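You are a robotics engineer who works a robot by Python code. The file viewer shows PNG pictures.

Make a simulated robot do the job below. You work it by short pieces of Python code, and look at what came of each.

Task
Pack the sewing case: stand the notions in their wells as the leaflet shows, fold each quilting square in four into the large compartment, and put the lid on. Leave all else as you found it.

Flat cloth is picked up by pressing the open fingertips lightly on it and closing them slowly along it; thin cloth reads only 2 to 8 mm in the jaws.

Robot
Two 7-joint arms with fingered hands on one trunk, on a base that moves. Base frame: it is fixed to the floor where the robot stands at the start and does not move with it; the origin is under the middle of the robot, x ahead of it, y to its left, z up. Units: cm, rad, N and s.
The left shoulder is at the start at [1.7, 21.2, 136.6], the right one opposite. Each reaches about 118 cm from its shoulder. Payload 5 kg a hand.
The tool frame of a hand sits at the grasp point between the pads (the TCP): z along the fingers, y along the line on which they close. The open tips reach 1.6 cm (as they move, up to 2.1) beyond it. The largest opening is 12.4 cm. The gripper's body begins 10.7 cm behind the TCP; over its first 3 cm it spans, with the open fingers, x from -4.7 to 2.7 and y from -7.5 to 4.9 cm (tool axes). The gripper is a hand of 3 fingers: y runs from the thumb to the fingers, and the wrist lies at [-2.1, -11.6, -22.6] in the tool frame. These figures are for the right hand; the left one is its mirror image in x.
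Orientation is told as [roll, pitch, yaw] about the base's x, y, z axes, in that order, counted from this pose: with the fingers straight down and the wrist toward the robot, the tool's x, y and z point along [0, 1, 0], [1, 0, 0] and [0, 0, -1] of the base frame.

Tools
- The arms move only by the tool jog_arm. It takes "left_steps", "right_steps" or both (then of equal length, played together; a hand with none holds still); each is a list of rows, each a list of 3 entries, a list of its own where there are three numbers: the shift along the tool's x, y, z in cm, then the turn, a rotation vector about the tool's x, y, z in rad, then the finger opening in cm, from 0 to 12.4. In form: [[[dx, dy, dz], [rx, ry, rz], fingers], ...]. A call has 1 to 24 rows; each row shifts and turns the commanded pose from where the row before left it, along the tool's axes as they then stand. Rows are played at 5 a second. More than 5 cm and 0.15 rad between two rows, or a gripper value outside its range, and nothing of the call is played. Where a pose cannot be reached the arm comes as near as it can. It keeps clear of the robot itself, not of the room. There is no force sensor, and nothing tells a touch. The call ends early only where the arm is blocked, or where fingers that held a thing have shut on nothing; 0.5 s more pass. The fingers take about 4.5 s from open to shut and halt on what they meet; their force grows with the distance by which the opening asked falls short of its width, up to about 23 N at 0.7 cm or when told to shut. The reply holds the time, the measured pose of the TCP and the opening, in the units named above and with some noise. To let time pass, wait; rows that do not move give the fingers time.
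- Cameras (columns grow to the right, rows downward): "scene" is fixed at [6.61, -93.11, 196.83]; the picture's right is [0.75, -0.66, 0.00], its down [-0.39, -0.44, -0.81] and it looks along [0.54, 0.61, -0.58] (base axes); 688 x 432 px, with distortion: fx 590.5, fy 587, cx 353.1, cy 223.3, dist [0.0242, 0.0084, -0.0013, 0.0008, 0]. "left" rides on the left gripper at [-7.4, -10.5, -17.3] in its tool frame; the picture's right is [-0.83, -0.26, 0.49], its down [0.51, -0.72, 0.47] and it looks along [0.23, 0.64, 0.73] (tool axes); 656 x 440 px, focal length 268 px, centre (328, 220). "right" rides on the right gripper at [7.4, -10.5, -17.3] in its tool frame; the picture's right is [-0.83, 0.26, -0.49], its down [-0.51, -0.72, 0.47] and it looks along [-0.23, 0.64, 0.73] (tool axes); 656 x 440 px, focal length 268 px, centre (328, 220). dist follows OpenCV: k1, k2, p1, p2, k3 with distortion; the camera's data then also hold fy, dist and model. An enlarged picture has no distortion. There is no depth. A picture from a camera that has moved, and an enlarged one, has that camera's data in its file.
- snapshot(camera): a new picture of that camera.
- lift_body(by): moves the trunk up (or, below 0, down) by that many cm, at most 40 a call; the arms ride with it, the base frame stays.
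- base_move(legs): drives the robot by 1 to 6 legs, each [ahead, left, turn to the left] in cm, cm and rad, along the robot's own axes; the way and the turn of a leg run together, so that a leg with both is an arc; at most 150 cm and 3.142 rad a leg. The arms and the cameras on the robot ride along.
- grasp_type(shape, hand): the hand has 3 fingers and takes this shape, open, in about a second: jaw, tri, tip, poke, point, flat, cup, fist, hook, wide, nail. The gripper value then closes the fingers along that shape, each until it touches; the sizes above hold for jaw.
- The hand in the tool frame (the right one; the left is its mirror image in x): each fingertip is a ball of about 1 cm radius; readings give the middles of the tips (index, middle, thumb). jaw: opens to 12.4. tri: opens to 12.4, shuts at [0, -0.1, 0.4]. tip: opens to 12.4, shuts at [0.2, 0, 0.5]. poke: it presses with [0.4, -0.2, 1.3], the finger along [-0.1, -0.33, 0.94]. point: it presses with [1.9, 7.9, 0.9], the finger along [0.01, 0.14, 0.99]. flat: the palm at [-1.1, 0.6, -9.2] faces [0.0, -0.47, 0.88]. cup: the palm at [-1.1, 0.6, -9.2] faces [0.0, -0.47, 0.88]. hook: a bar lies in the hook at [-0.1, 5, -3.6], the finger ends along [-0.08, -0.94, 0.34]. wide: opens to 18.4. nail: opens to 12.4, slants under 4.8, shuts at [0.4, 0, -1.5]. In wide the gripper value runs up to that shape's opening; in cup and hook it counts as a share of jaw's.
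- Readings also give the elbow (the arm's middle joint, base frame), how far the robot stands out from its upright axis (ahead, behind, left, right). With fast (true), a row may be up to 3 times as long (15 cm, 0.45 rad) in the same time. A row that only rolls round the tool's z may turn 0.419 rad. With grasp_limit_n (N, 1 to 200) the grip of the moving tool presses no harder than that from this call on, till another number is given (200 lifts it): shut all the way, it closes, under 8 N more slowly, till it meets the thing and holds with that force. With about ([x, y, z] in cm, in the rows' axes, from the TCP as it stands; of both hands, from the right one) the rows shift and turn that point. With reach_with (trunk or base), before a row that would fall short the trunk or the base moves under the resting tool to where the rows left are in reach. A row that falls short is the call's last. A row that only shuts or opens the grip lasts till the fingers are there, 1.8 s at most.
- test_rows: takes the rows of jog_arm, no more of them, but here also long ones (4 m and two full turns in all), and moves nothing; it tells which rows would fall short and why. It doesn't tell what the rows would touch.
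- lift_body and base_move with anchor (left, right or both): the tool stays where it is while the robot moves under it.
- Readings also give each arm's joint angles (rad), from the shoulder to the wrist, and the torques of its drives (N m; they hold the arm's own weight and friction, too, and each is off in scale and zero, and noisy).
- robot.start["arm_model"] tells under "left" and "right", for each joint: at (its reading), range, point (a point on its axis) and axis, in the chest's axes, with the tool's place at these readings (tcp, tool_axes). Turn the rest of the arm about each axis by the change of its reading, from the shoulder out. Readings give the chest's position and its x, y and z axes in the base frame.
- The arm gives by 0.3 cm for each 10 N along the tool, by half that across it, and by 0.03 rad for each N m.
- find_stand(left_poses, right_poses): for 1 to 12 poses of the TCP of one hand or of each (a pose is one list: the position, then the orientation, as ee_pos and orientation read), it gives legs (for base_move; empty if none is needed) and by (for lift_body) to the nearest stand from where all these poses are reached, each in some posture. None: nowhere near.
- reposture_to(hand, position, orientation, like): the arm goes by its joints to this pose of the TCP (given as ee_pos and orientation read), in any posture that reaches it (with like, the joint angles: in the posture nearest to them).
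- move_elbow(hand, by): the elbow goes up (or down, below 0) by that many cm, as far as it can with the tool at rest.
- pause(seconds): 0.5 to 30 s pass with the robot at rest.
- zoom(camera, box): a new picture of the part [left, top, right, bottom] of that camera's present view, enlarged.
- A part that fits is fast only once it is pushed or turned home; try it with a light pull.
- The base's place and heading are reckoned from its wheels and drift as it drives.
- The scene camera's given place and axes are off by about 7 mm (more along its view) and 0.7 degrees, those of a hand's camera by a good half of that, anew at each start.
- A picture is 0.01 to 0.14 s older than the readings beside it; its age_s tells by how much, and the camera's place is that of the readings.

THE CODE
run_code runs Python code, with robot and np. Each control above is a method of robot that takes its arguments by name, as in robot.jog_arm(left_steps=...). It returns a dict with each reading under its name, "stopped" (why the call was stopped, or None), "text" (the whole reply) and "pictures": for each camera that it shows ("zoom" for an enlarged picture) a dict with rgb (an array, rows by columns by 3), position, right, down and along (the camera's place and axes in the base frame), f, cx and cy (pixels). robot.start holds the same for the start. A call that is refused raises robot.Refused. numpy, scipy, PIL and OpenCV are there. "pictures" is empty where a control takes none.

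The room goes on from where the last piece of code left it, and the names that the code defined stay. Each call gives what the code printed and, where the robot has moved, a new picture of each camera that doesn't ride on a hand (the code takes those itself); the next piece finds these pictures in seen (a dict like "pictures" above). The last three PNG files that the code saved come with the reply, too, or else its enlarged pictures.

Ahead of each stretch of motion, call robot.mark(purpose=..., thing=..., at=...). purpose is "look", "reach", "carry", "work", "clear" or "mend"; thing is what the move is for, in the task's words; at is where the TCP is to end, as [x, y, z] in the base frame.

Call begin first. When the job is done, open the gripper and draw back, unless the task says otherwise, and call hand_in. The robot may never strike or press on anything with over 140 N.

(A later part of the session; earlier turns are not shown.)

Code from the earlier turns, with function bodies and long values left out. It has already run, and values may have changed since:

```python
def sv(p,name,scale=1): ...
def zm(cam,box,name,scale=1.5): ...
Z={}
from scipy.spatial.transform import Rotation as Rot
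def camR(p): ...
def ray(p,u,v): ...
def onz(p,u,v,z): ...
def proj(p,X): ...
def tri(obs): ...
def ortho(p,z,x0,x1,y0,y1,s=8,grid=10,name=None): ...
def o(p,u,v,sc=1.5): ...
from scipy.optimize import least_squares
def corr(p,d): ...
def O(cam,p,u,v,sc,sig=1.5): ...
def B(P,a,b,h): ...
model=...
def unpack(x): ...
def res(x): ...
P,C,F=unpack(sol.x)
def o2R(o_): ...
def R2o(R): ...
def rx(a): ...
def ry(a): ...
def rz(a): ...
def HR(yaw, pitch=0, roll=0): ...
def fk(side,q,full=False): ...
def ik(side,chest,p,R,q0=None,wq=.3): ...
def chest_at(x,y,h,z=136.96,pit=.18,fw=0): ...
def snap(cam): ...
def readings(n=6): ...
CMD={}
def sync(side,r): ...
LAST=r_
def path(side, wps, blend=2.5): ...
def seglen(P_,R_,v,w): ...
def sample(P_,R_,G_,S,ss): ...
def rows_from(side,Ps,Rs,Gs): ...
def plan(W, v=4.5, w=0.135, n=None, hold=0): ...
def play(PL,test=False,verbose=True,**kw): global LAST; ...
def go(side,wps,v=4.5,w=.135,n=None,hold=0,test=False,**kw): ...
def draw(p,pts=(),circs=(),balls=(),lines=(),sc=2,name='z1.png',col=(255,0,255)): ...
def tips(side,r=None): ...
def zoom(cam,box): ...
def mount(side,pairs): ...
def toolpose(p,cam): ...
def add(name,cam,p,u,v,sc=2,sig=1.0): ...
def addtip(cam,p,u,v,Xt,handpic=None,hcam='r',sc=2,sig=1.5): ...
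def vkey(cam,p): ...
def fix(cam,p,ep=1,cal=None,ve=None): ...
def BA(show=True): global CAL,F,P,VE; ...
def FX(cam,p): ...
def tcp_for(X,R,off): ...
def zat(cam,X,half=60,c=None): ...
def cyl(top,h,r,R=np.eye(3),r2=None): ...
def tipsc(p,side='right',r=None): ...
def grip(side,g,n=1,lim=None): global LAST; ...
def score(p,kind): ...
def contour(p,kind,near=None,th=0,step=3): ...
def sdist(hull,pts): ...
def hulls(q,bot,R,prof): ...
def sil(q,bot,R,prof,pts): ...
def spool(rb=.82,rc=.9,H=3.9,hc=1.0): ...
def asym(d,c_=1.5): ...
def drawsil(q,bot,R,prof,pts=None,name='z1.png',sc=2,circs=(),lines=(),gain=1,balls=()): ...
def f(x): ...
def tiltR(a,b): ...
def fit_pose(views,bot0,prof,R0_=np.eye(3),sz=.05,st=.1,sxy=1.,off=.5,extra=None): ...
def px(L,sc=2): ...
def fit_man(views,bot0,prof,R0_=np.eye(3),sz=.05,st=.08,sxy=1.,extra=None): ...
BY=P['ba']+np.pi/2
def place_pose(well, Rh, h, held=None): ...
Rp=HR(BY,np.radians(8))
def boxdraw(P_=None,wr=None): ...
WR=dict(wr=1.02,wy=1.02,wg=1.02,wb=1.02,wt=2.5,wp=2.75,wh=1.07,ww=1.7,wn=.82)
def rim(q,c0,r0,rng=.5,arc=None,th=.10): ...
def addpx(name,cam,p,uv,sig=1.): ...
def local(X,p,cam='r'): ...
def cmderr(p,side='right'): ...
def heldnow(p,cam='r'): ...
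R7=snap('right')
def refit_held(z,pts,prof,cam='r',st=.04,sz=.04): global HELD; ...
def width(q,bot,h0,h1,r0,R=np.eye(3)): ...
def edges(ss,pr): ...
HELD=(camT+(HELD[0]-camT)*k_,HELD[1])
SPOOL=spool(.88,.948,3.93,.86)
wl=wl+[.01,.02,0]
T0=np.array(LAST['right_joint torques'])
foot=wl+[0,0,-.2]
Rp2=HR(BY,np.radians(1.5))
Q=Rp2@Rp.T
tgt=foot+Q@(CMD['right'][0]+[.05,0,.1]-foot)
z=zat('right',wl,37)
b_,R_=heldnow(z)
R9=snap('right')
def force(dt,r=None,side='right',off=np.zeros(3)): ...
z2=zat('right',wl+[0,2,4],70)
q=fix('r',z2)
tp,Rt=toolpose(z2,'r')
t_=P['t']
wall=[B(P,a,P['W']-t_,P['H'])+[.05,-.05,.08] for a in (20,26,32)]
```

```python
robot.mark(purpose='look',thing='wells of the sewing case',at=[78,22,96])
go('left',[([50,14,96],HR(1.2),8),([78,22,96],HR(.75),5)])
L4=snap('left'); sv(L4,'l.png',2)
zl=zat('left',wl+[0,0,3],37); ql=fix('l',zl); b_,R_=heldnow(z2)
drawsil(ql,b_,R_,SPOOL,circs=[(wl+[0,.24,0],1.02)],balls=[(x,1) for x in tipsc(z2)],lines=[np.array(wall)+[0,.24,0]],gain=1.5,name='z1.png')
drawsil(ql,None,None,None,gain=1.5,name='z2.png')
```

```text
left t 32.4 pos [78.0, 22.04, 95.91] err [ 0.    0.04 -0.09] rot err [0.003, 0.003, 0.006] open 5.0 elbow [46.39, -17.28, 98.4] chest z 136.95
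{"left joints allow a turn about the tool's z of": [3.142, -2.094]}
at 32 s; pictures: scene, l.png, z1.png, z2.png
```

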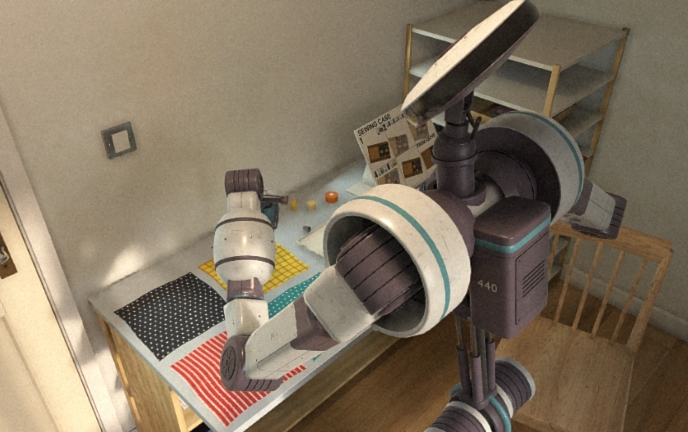

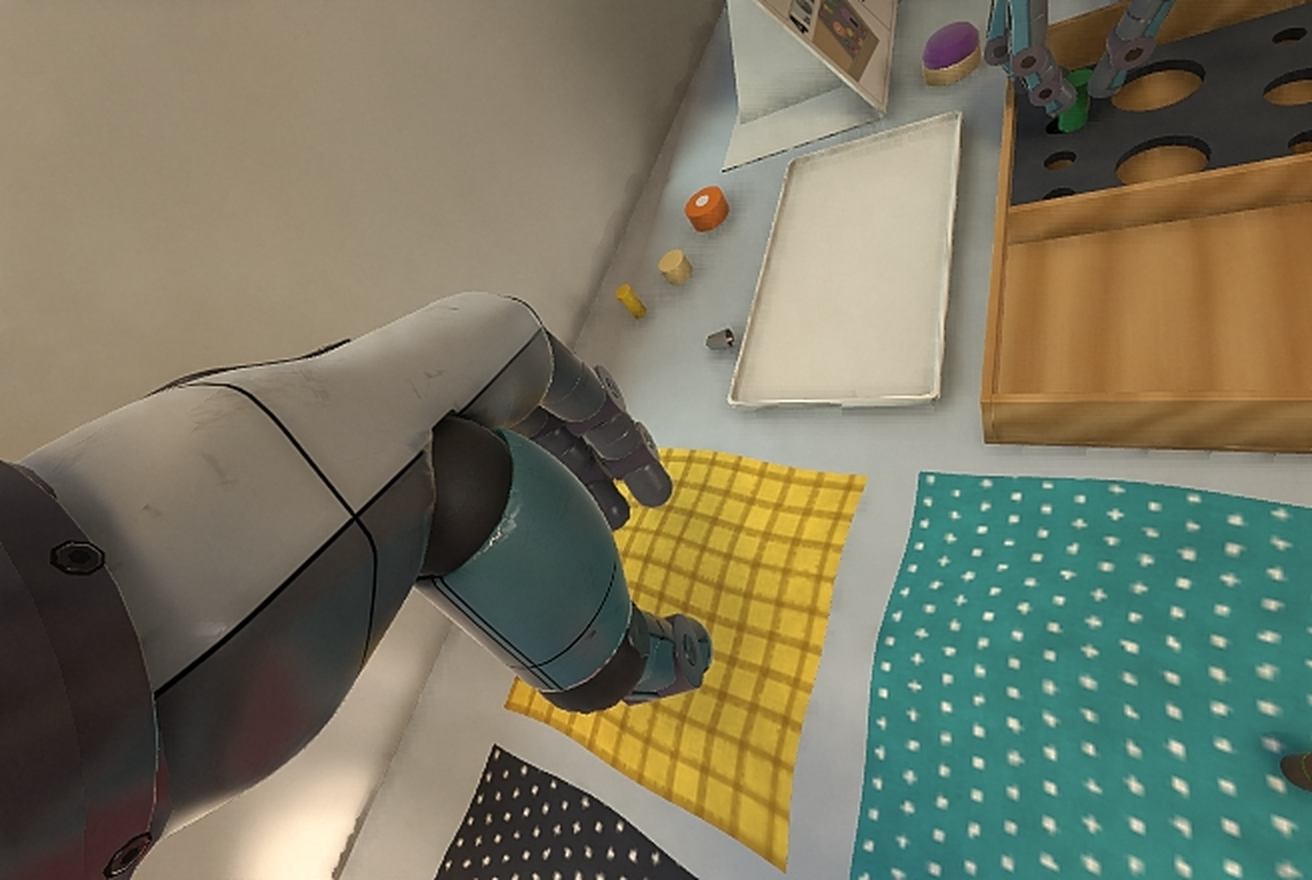

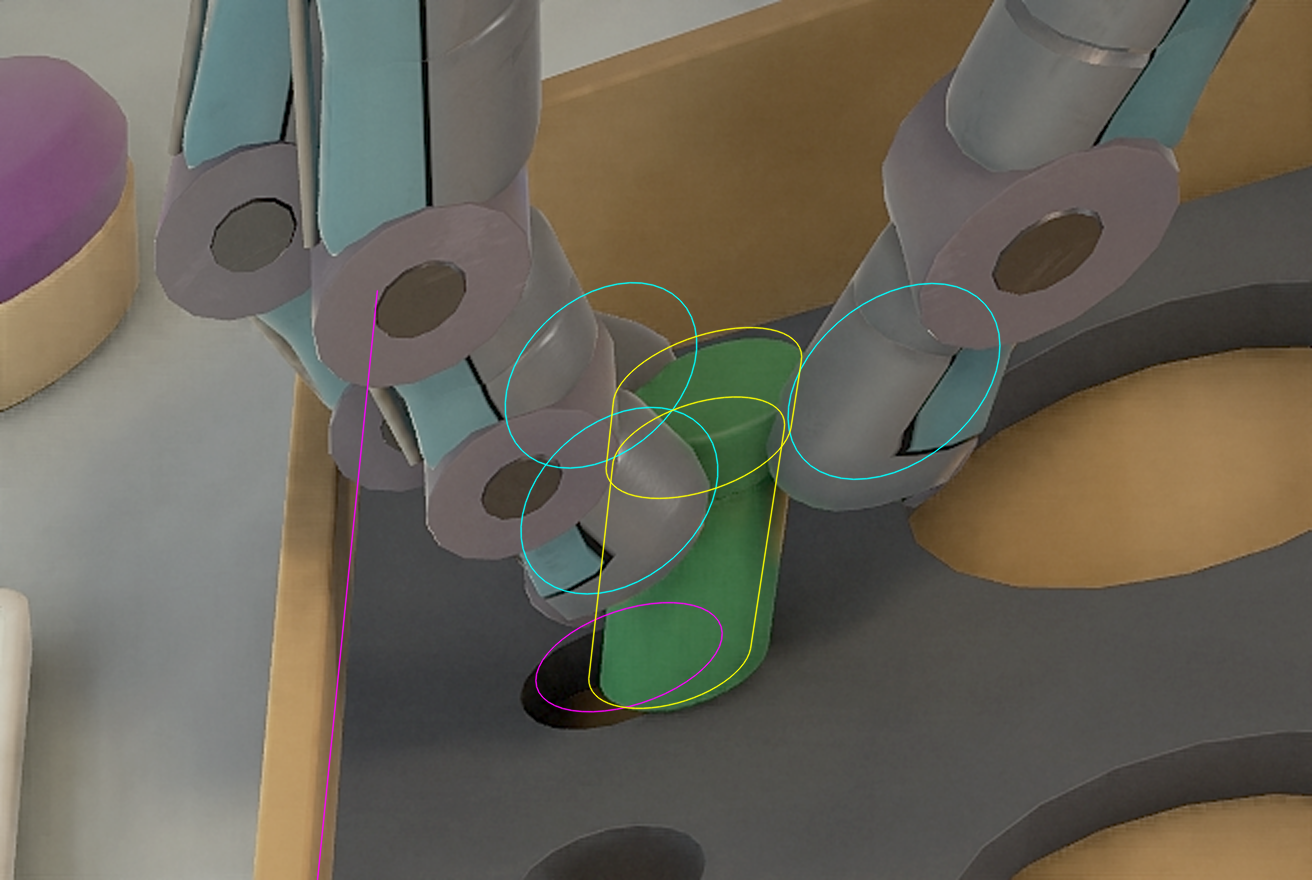

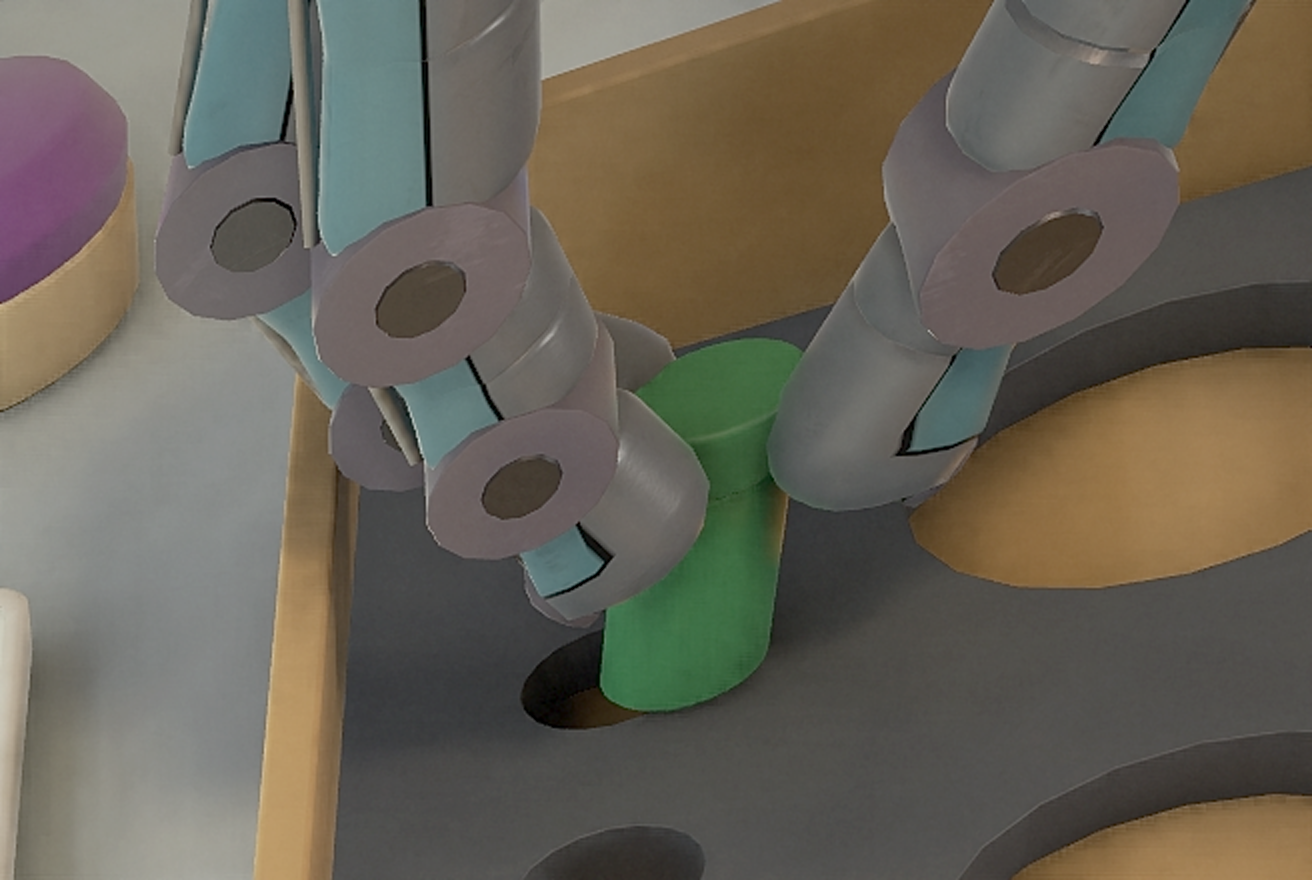

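```python
PB=dict(P); PB['zt']=77.12-P['zf']
def wellsfit(cam='right',ks=('wr','wy','wt','wp'),upd=True,qf=None):
    out={}
    for k in ks:
        zz=zat(cam,model[k](PB),40 if k not in('wt','wp') else 60); q=(qf or (lambda p:fix(cam[0],p)))(zz)
        try: c_,r_w,ni,pts=rim(q,model[k](PB),WR[k],rng=.55)
        except Exception as ex: print(k,'no'); continue
        print(k,c_,round(r_w,3),ni,c_-model[k](PB))
        if ni>=25 and abs(r_w-WR[k])<.06: out[k]=c_
    if upd and len(out)>=2:
        def f(x):
            Q=dict(PB); Q['bx'],Q['by'],Q['ba']=x
            return np.concatenate([(model[k](Q)-c_)[:2] for k,c_ in out.items()]+[[(x[2]-PB['ba'])*2]])
        s_=least_squares(f,[PB['bx'],PB['by'],PB['ba']]); PB['bx'],PB['by'],PB['ba']=s_.x; print('box',s_.x[:2],round(s_.x[2],4),'res',np.abs(s_.fun).max().round(3))
    return out
WR.update(wt=2.52,wp=2.715)
wellsfit()
Z['l4a']=zoom('left',[470,0,656,125]); Z['l4b']=zoom('left',[420,170,600,290]); Z['l4c']=zoom('left',[280,70,430,190])
drawsil(fix('l',Z['l4a']),None,None,None,circs=boxdraw(PB)[1],lines=boxdraw(PB)[0],gain=1.4,name='z1.png')
sv(Z['l4b'],'z2.png',2); sv(Z['l4c'],'z3.png',2)
```

```text
wr [115.37  12.61  77.12] 1.02 72 [0.08 0.32 0.  ]
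wy [119.47  13.03  77.12] 1.019 72 [0.08 0.37 0.  ]
wt [117.76   6.99  77.12] 2.516 72 [0.15 0.35 0.  ]
wp [126.16   7.86  77.12] 2.71 69 [0.13 0.45 0.  ]
box [96.7  -6.74] 0.1018 res 0.023
at 32 s; pictures: z1.png, z2.png, z3.png
```

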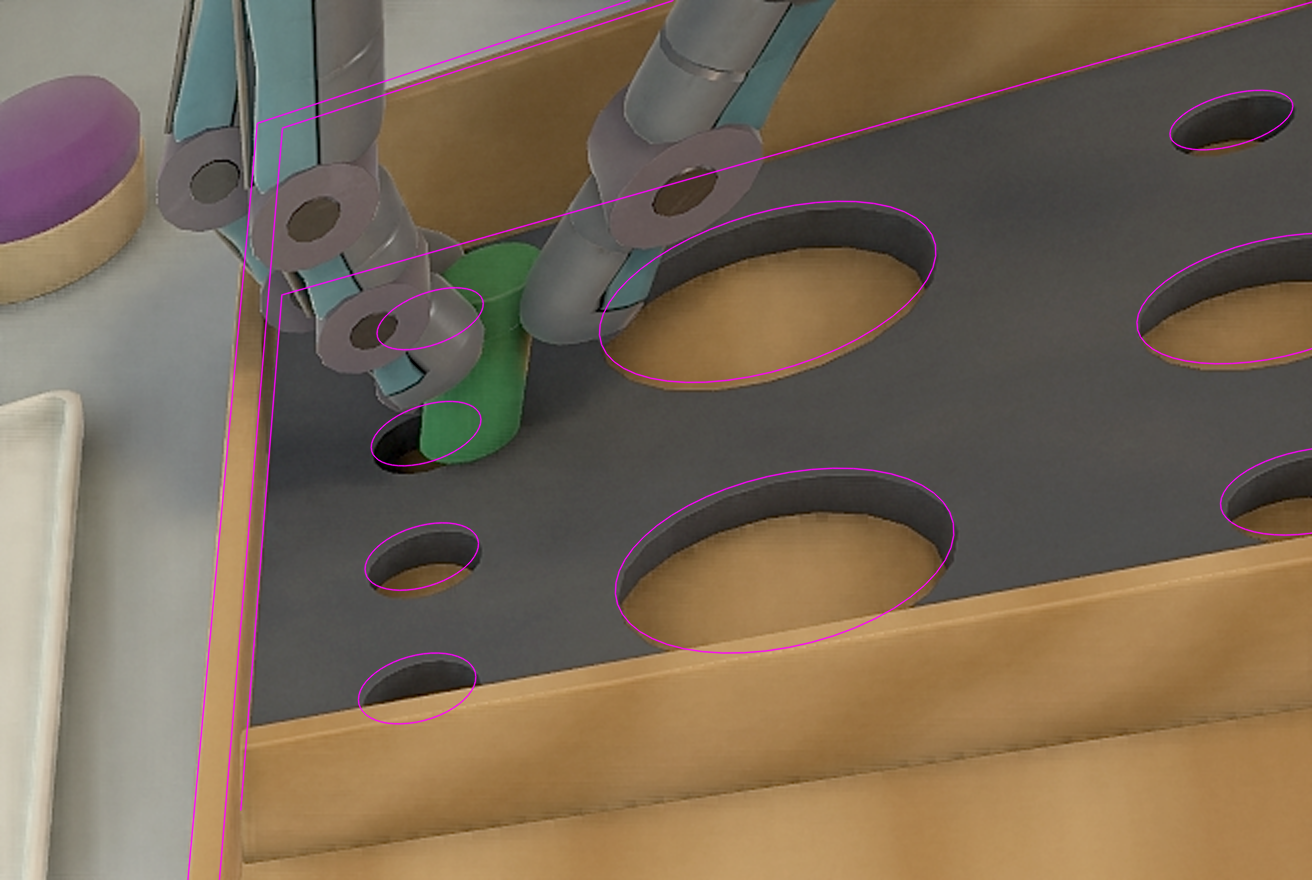

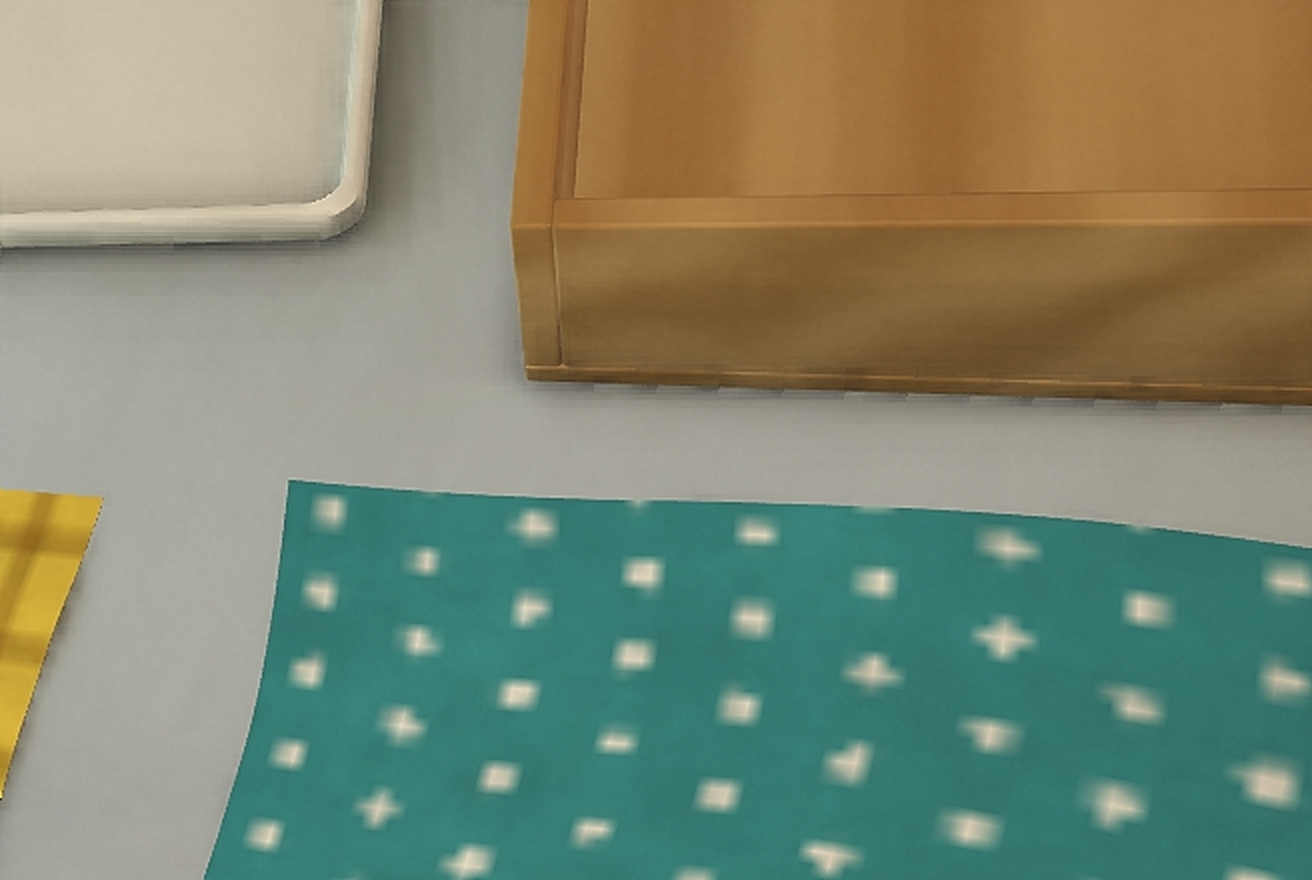

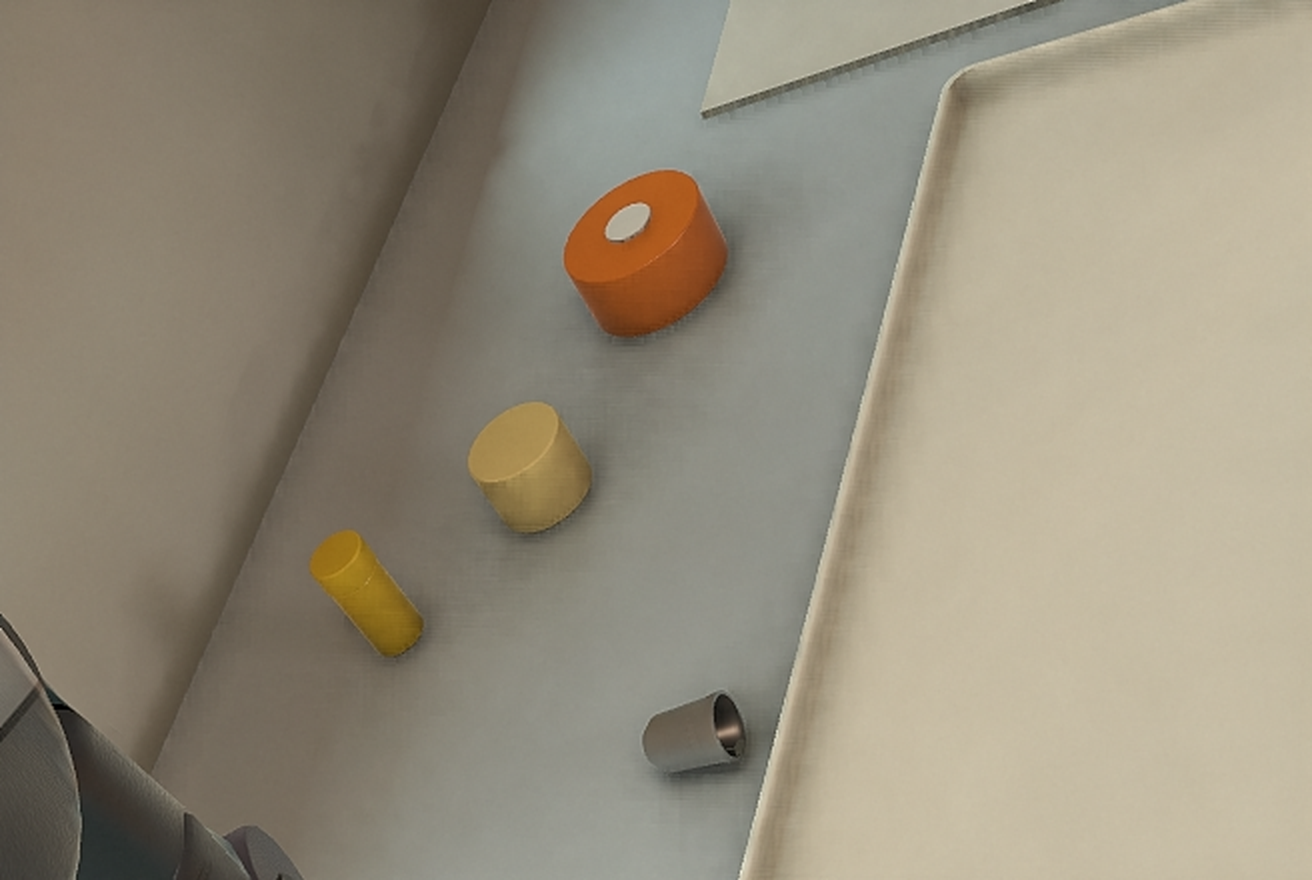

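```python
LOBS=[]
for k in ['wy','wt','wp','wn']:
    zz=zat('left',model[k](PB),37); q=fix('l',zz)
    c_,r_w,ni,pts=rim(q,model[k](PB)+[-.2,0,0],WR[k],rng=.5,th=.07); print(k,c_,round(r_w,3),ni,c_-model[k](PB))
    if ni>25: LOBS.append((zz,proj(q,c_)[0],model[k](PB),1.))
dz=np.array([.05,-.05,.08])
for p_,u,v,X,sg in [(Z['l4b'],511,228,model['BLt'](PB),2),(Z['l4b'],526,380,model['BLb'](PB),2),(Z['l4b'],555,199,model['BLit'](PB),2),(Z['l4b'],289,480,F['tBR']+dz,3),(Z['l4b'],103,498,F['yFR']+dz,3),
    (Z['l4c'],335,555,F['yel_top']+dz,3),(Z['l4c'],513,442,F['wax_top']+dz,3),(Z['l4c'],628,221,F['tape_btn']+dz,3)]:
    LOBS.append((p_,px([(u,v)])[0],X,sg))
def f(x): return np.concatenate([(proj(fix('l',p_,1,None,x),X)[0]-uv)/sg for p_,uv,X,sg in LOBS]+[x[:3]/.4,x[3:]/.006])
s_=least_squares(f,np.zeros(6),loss='soft_l1'); LVE=s_.x; print(LVE[:3],np.degrees(LVE[3:]),s_.fun.round(1))
def fl(p): return fix('l',p,1,None,LVE)
zr=zat('right',wl+[0,0,1.5],42); zl=zat('left',wl+[0,0,3],37)
tp,Rt=toolpose(zr,'r'); print(tp,R2o(Rt))
drawsil(fix('r',zr),None,None,None,circs=[(model['wg'](PB),1.02)],gain=1.5,name='z1.png')
drawsil(fl(zl),None,None,None,circs=[(model['wg'](PB),1.02)],balls=[(x,1) for x in tipsc(zr)],gain=1.5,name='z2.png')
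print(LAST['right_fingertips'])
```

```text
wy [119.16  12.93  77.12] 1.009 71 [-0.3  -0.11  0.  ]
wt [117.51   6.91  77.12] 2.503 51 [-0.25 -0.08  0.  ]
wp [125.88   7.81  77.12] 2.707 55 [-0.29 -0.04  0.  ]
wn [128.24   1.02  77.12] 0.807 57 [-0.22 -0.03  0.  ]
[0.19 0.09 0.12] [ 0.19  0.03 -0.18] [-1.   0.1 -0.3  0.3  0.5 -0.3  0.2  0.1  0.8 -0.6  1.   0.2 -0.4 -0.2  0.3 -0.2 -0.8  0.2  0.1 -0.1  0.  -0.1 -0.1 -0.   0.5  0.2  0.3  0.6  0.1
 -0.5]
[122.74  12.45  81.13] [-0.   -0.04  1.66]
[[0.9, 0.96, 0.49], [-1.64, 1.24, 0.46], [0.0, -1.71, 0.35]]
at 32 s; pictures: z1.png, z2.png
```

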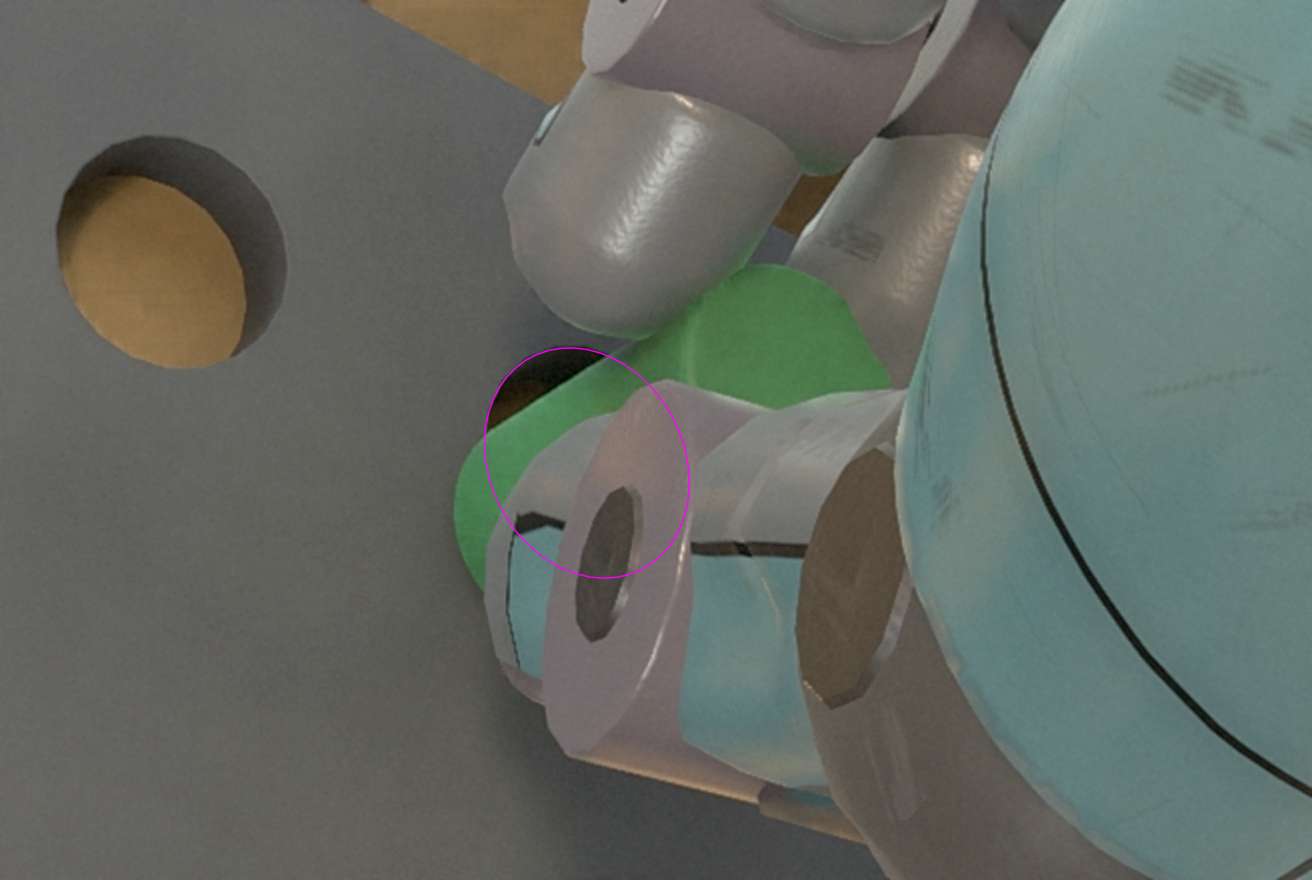

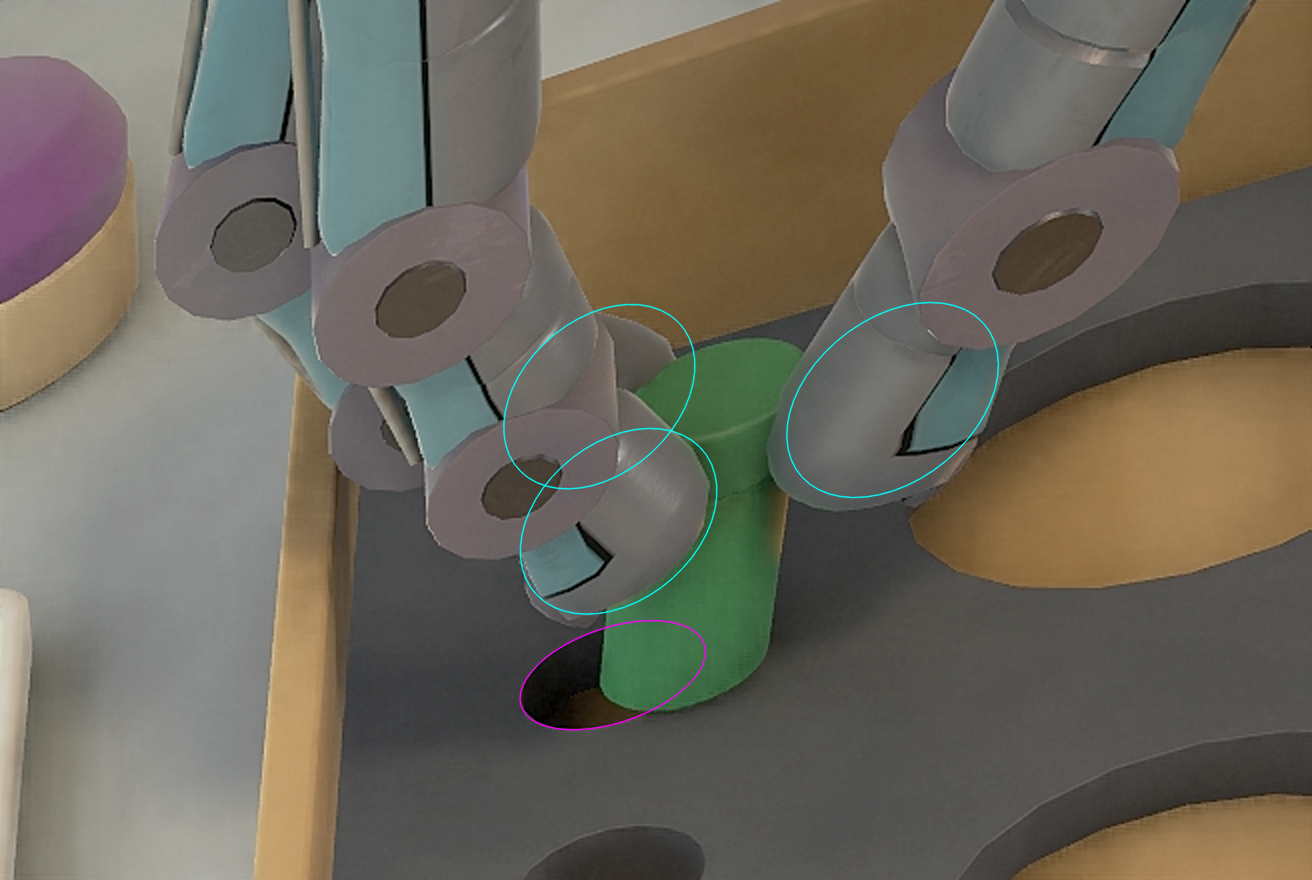

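```python
def fit2(zr,pr,zl,pl,prof,sz=.5,st=.15):
    global HELD
    b0,R0_=heldnow(zr); vs=[]
    if pr: vs.append((fix('r',zr),px(pr),1.5))
    if pl: vs.append((fl(zl),px(pl),1.5))
    b_,R_=fit_man(vs,b0,prof,R0_,sz=sz,st=st)
    tp,Rt=toolpose(zr,'r'); HELD=(Rt.T@(b_-tp),Rt.T@R_); print('held',HELD[0],np.round(HELD[1][:,2],3).tolist(),'foot',b_,'axis',np.round(R_[:,2],3).tolist()); return b_,R_
SPOOL=spool(.875,.945,3.9,.86)
b_,R_=fit2(zr,[(630,345),(570,378),(520,411),(485,434),(463,465),(454,505),(460,545),(483,590),(760,264),(795,269),(825,284),(886,378)],
           zl,[(606,620),(601,680),(612,700),(650,711),(700,702),(745,678),(766,655),(775,590),(785,520),(760,338),(720,343),(680,358),(645,384),(795,345)],SPOOL)
print(b_-model['wg'](PB))
drawsil(fl(zl),b_,R_,SPOOL,gain=1.5,name='z2.png'); drawsil(fix('r',zr),b_,R_,SPOOL,gain=1.5,name='z1.png')
def onx(q,u,v,x,tp,Rt):
    o_,d=ray(q,*px([(u,v)])[0]); o_=Rt.T@(o_-tp); d=Rt.T@d; return o_+d*(x-o_[0])/d[0]
ql=fl(zl); q2=fix('r',z2); tp2,Rt2=toolpose(z2,'r')
for nm,(u,v),(u2,v2) in [('idx dip',(522,487),(511,332)),('idx pip',(421,299),(640,133)),('thumb ip',(1047,251),(483,699))]:
    X=tri([(ql,*px([(u,v)])[0]),(q2,*px([(u2,v2)])[0])]); print(nm,Rt.T@(X[0]-tp),X[1])
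for x in (-.3,-.6,-1.): print(x,'mid dip',onx(ql,418,425,x,tp,Rt),'mid pip',onx(ql,254,235,x,tp,Rt))
print('wall edge',[Rt.T@(B(PB,a,PB['W']-PB['t'],PB['H'])-tp) for a in (28,30,31)])
```

```text
rms 0.8287794254629028
held [-0.65  0.04  3.94] [0.01, -0.013, -1.0] foot [123.38  12.68  77.2 ] axis [-0.01, -0.05, 0.999]
[-0.18 -0.77  0.08]
idx dip [ 1.9   2.   -1.01] [0.01, 0.01]
idx pip [ 2.22  3.16 -3.97] [0.02, 0.02]
thumb ip [ 1.19 -2.87 -1.82] [0.06, 0.06]
-0.3 mid dip [-0.3   3.16 -0.68] mid pip [-0.3   4.99 -3.75]
-0.6 mid dip [-0.6   3.16 -0.48] mid pip [-0.6   5.01 -3.57]
-1.0 mid dip [-1.    3.17 -0.21] mid pip [-1.    5.03 -3.32]
wall edge [array([-0.08,  3.97, -0.01]), array([-2.08,  4.  , -0.01]), array([-3.08,  4.02, -0.  ])]
at 32 s; pictures: z2.png, z1.png
```

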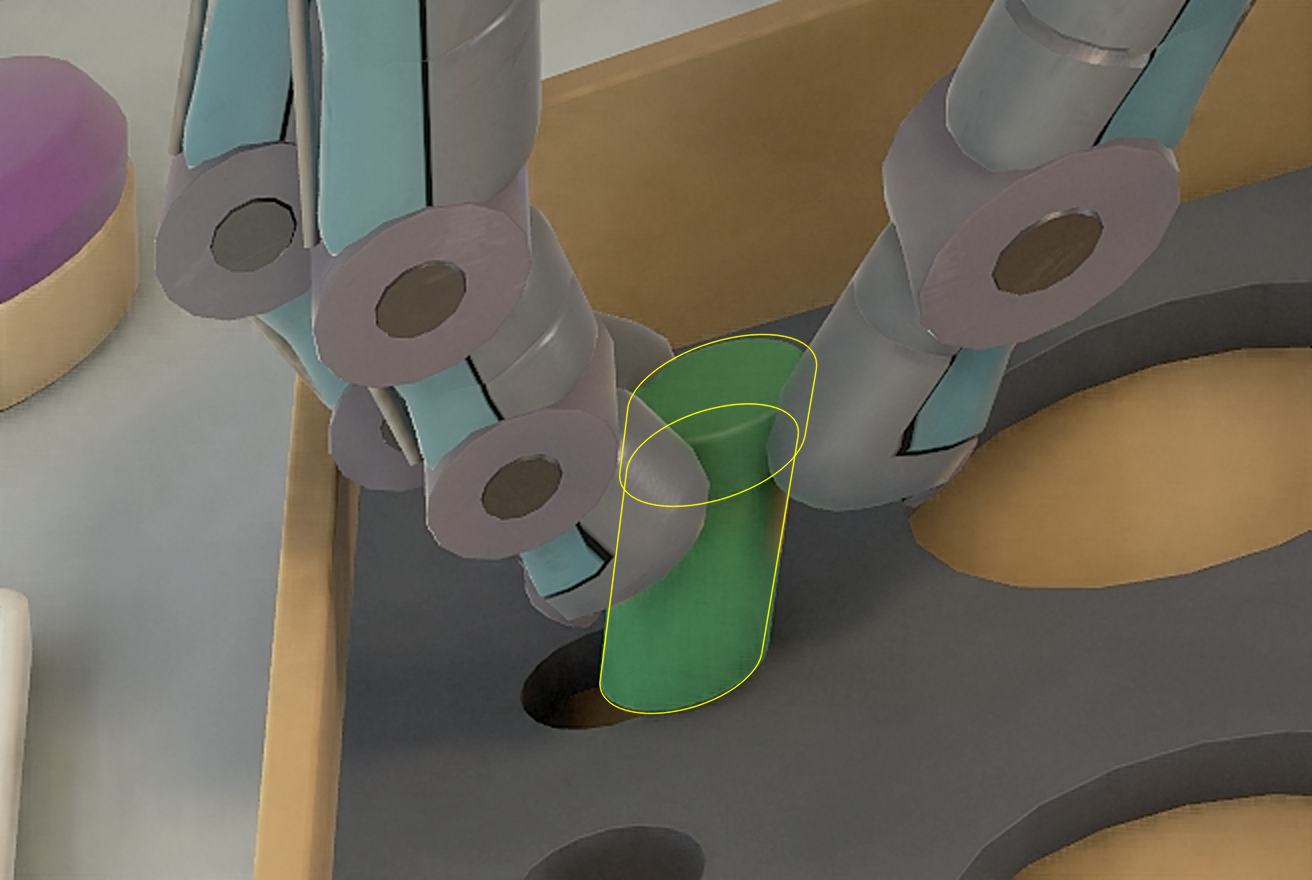

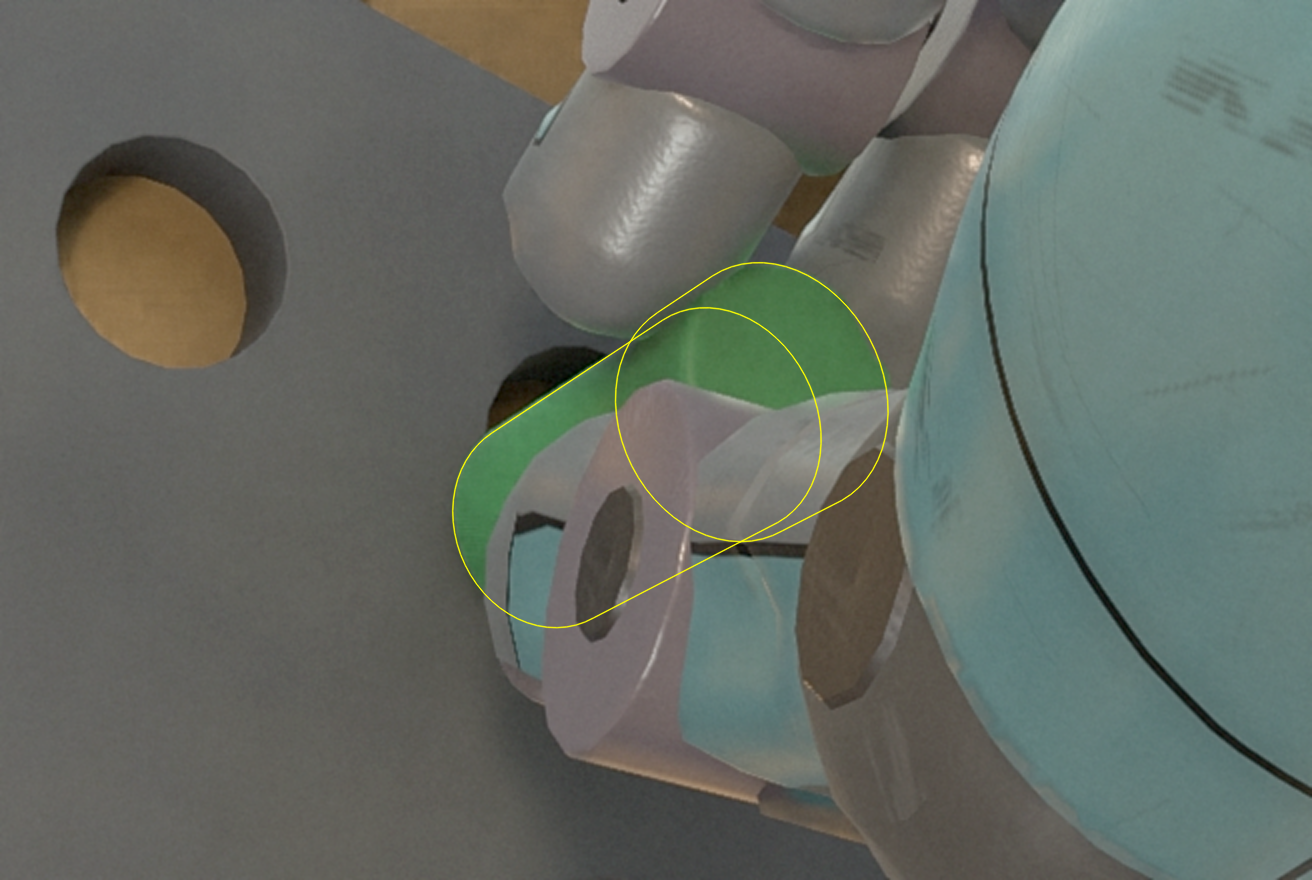

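```python
def upright(yaw,held=None):
    held=held or HELD; R=HR(yaw); ax=R@held[1][:,2]; v=np.cross(ax,[0,0,1.]); return Rot.from_rotvec(v).as_matrix()@R
Rq=upright(PB['ba']+np.pi)
wl=model['wg'](PB)
robot.mark(purpose='mend',thing='green spool',at=list(place_pose(wl,Rq,-.4)))
p0=CMD['right'][0]
wp=[(p0+[0,-.1,2.2],HR(BY+.2),0),(place_pose(wl,Rq,1.9),upright(PB['ba']+np.pi-.15),0),(place_pose(wl,Rq,.9),Rq,0)]
go('right',wp,test=True)
go('right',wp,v=[1.2,3,.7],hold=1)
T0=np.array(LAST['right_joint torques']); print(LAST['right_joint angles'])
def look(well,prof,r_w=1.02,h=1.5,gain=1.5):
    global zr,zl
    zr=zat('right',well+[0,0,h],42); zl=zat('left',well+[0,0,h+1],37); b_,R_=heldnow(zr); print('foot-well',b_-well,'cmd err',cmderr(zr)[0],LAST['right_fingertips'])
    drawsil(fix('r',zr),b_,R_,prof,circs=[(well,r_w)],gain=gain,name='z1.png'); drawsil(fl(zl),b_,R_,prof,circs=[(well,r_w)],gain=gain,name='z2.png')
look(wl,SPOOL)
```

```text
every row is in reach
right fingertips at the last pose, as now bent (base frame): [[122.8, 11.8, 81.6], [122.2, 14.3, 81.4], [125.3, 13.0, 81.7]]
right t 35.6 pos [123.68, 12.88, 81.99] err [0.06 0.03 0.02] rot err [-0.002, -0.001, 0.001] open 0.82 elbow [137.8, -27.09, 112.11] chest z 136.95
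{"right joints allow a turn about the tool's z of": [5.934, -1.745]}
[0.45, 1.016, -0.374, 1.414, 1.686, -1.452, -1.607]
foot-well [-0.07 -0.01  0.92] cmd err [-0.08 -0.    0.02] [[0.9, 0.96, 0.49], [-1.49, 1.51, 0.5], [-0.16, -1.43, 0.2]]
at 36 s; pictures: scene, z1.png, z2.png
```

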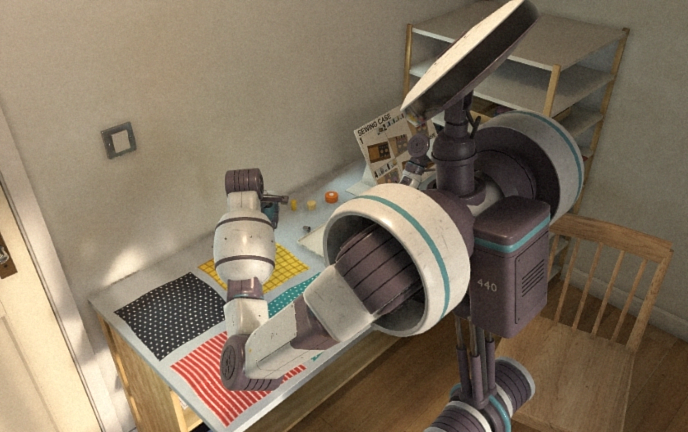

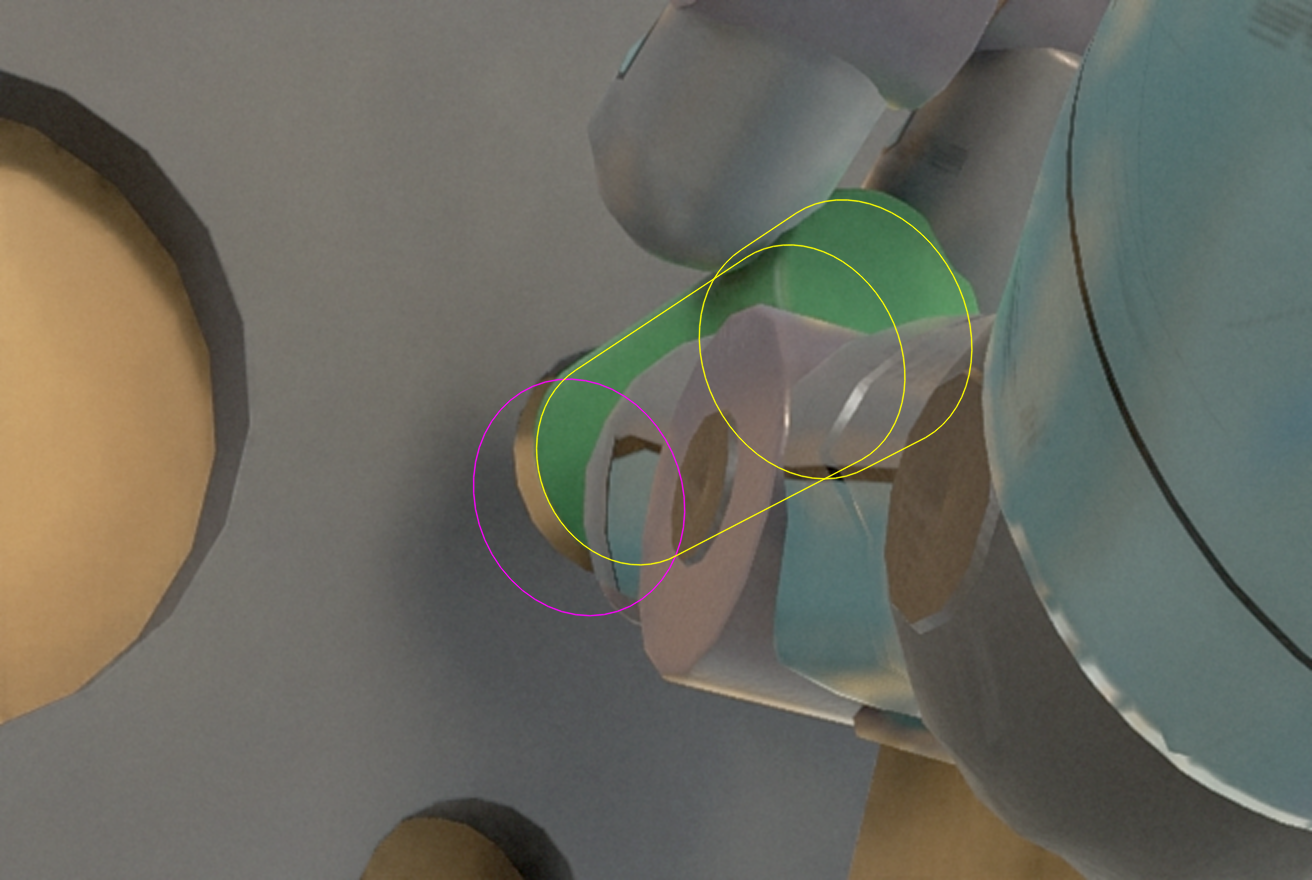

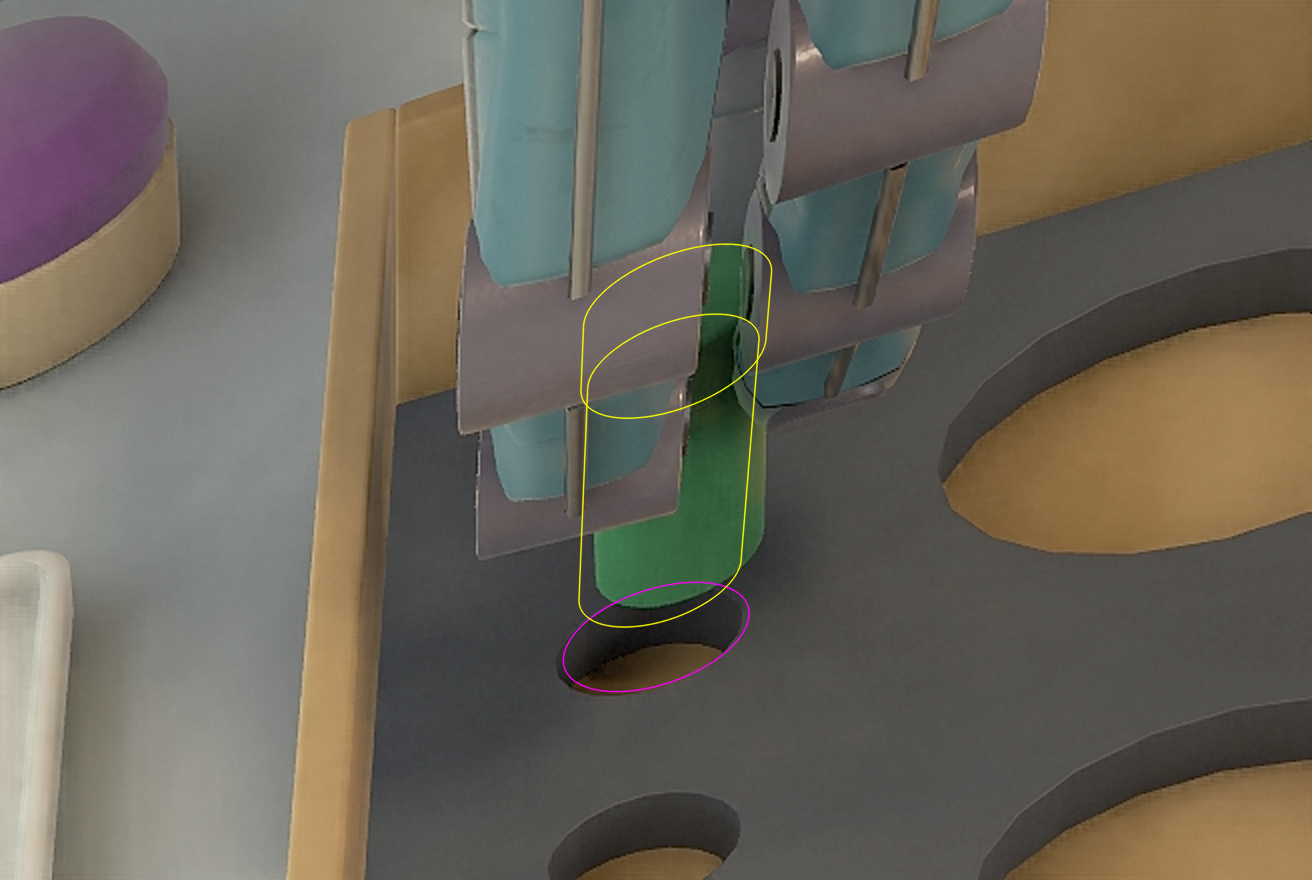

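```python
def visible(cam,X,m=25):
    u,v=proj(fix(cam[0],snap(cam)),X)[0]; return m<u<656-m and m<v<440-m
def boxleft(ks):
    return wellsfit('left',ks,True,fl)
RVE=np.zeros(6)
def fr(p): return fix('r',p,1,None,RVE)
def regright(ks,keep=True):
    global RVE
    if not keep: RVE=np.zeros(6)
    for it in range(2):
        ob=[]
        for k in ks:
            if not visible('right',model[k](PB)): continue
            zz=zat('right',model[k](PB),40 if k not in('wt','wp') else 60); q=fr(zz)
            try: c_,r_w,ni,pts=rim(q,model[k](PB),WR[k],rng=.75 if it==0 else .3,th=.08)
            except Exception: continue
            if it: print(k,round(r_w,3),ni,c_-model[k](PB))
            if ni>=25 and abs(r_w-WR[k])<.08:
                inl=np.abs(np.linalg.norm(pts[:,:2]-c_[:2],axis=1)-r_w)<.04
                ob.append((zz,proj(q,pts[inl]),k))
        def f(x):
            r_=[]
            for zz,uv,k in ob:
                q=fix('r',zz,1,None,x); Rm=camR(q); d=np.c_[(uv[:,0]-q['cx'])/q['f'],(uv[:,1]-q['cy'])/q['f'],np.ones(len(uv))]@Rm.T
                c0=model[k](PB); X=q['position']+d*((c0[2]-q['position'][2])/d[:,2])[:,None]
                r_.append((np.linalg.norm(X[:,:2]-c0[:2],axis=1)-WR[k])/.04)
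            return np.concatenate(r_+[x[:3]/.35,x[3:]/.005])
        RVE=least_squares(f,RVE).x
    tp,_=toolpose(zz,'r'); print('RVE',RVE[:3],np.degrees(RVE[3:]),'tcp offset',truetool(zz)[0]-tp)
def truetool(p):
    tp,Rt=toolpose(p,'r'); c0=fix('r',p)['position']; Q=Rot.from_rotvec(RVE[3:]).as_matrix()
    return c0+RVE[:3]+Q@(tp-c0),Q@Rt
def heldnow(p,cam='r'):
    tp,Rt=truetool(p); return tp+Rt@HELD[0],Rt@HELD[1]
def fit2(pr,pl,prof,sz=.3,st=.1):
    global HELD
    b0,R0_=heldnow(zr); vs=[]
    if pr: vs.append((fr(zr),px(pr),1.5))
    if pl: vs.append((fl(zl),px(pl),1.5))
    b_,R_=fit_man(vs,b0,prof,R0_,sz=sz,st=st)
    tp,Rt=truetool(zr); HELD=(Rt.T@(b_-tp),Rt.T@R_); print('held',HELD[0],np.round(HELD[1][:,2],3).tolist(),'foot',b_,'axis',np.round(R_[:,2],3).tolist()); return b_,R_
def show(well,prof,r_w=1.02,gain=1.5):
    b_,R_=heldnow(zr); print('foot-well',b_-well,'axis',np.round(R_[:,2],3).tolist(),LAST['right_fingertips'])
    drawsil(fr(zr),b_,R_,prof,circs=[(well,r_w)],gain=gain,name='z1.png'); drawsil(fl(zl),b_,R_,prof,circs=[(well,r_w)],gain=gain,name='z2.png')
def look(well,prof,r_w=1.02,h=1.5,gain=1.5,half=42):
    global zr,zl
    zr=zat('right',well+[0,0,h],half); zl=zat('left',well+[0,0,h+1],max(37,half*.7)); show(well,prof,r_w,gain)
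boxleft(['wy','wt','wp','wn'])
regright(['wr','wy','wb','wt','wp','wh','ww','wn'])
wl=model['wg'](PB)
b_,R_=fit2([(705,276),(650,313),(600,346),(560,376),(541,408),(537,450),(546,495),(565,525),(584,543),(845,187),(880,192),(915,210),(975,300)],
 [(595,540),(596,582),(610,600),(645,608),(690,599),(735,573),(762,543),(765,490),(766,430),(722,243)],SPOOL)
show(wl,SPOOL)
```

```text
wy [119.41  13.09  77.12] 1.015 72 [-0.06  0.05  0.  ]
wt [117.73   7.06  77.12] 2.506 50 [-0.03  0.07  0.  ]
wp [126.12   7.95  77.12] 2.707 72 [-0.04  0.1   0.  ]
wn [128.45   1.15  77.12] 0.812 52 [-0.01  0.11  0.  ]
box [96.72 -6.76] 0.1059 res 0.015
wr 1.046 28 [0.01 0.04 0.  ]
wy 1.09 10 [0.18 0.02 0.  ]
wb 1.015 70 [-0.01 -0.    0.  ]
wt 2.508 72 [0.02 0.01 0.  ]
wp 2.708 71 [-0.01  0.    0.  ]
wh 1.066 72 [-0.02 -0.    0.  ]
ww 1.714 72 [ 0.02 -0.    0.  ]
wn 0.82 72 [-0.01 -0.01  0.  ]
RVE [ 0.32 -0.04  0.07] [-0.16 -0.24  0.13] tcp offset [ 0.38 -0.11  0.01]
rms 0.8847298382871659
held [-0.61  0.07  3.97] [-0.017, 0.027, -0.999] foot [123.87  13.28  78.02] axis [-0.048, 0.028, 0.998]
foot-well [ 0.36 -0.26  0.9 ] axis [-0.048, 0.028, 0.998] [[0.9, 0.96, 0.49], [-1.49, 1.51, 0.5], [-0.16, -1.43, 0.2]]
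at 36 s; pictures: z1.png, z2.png
```

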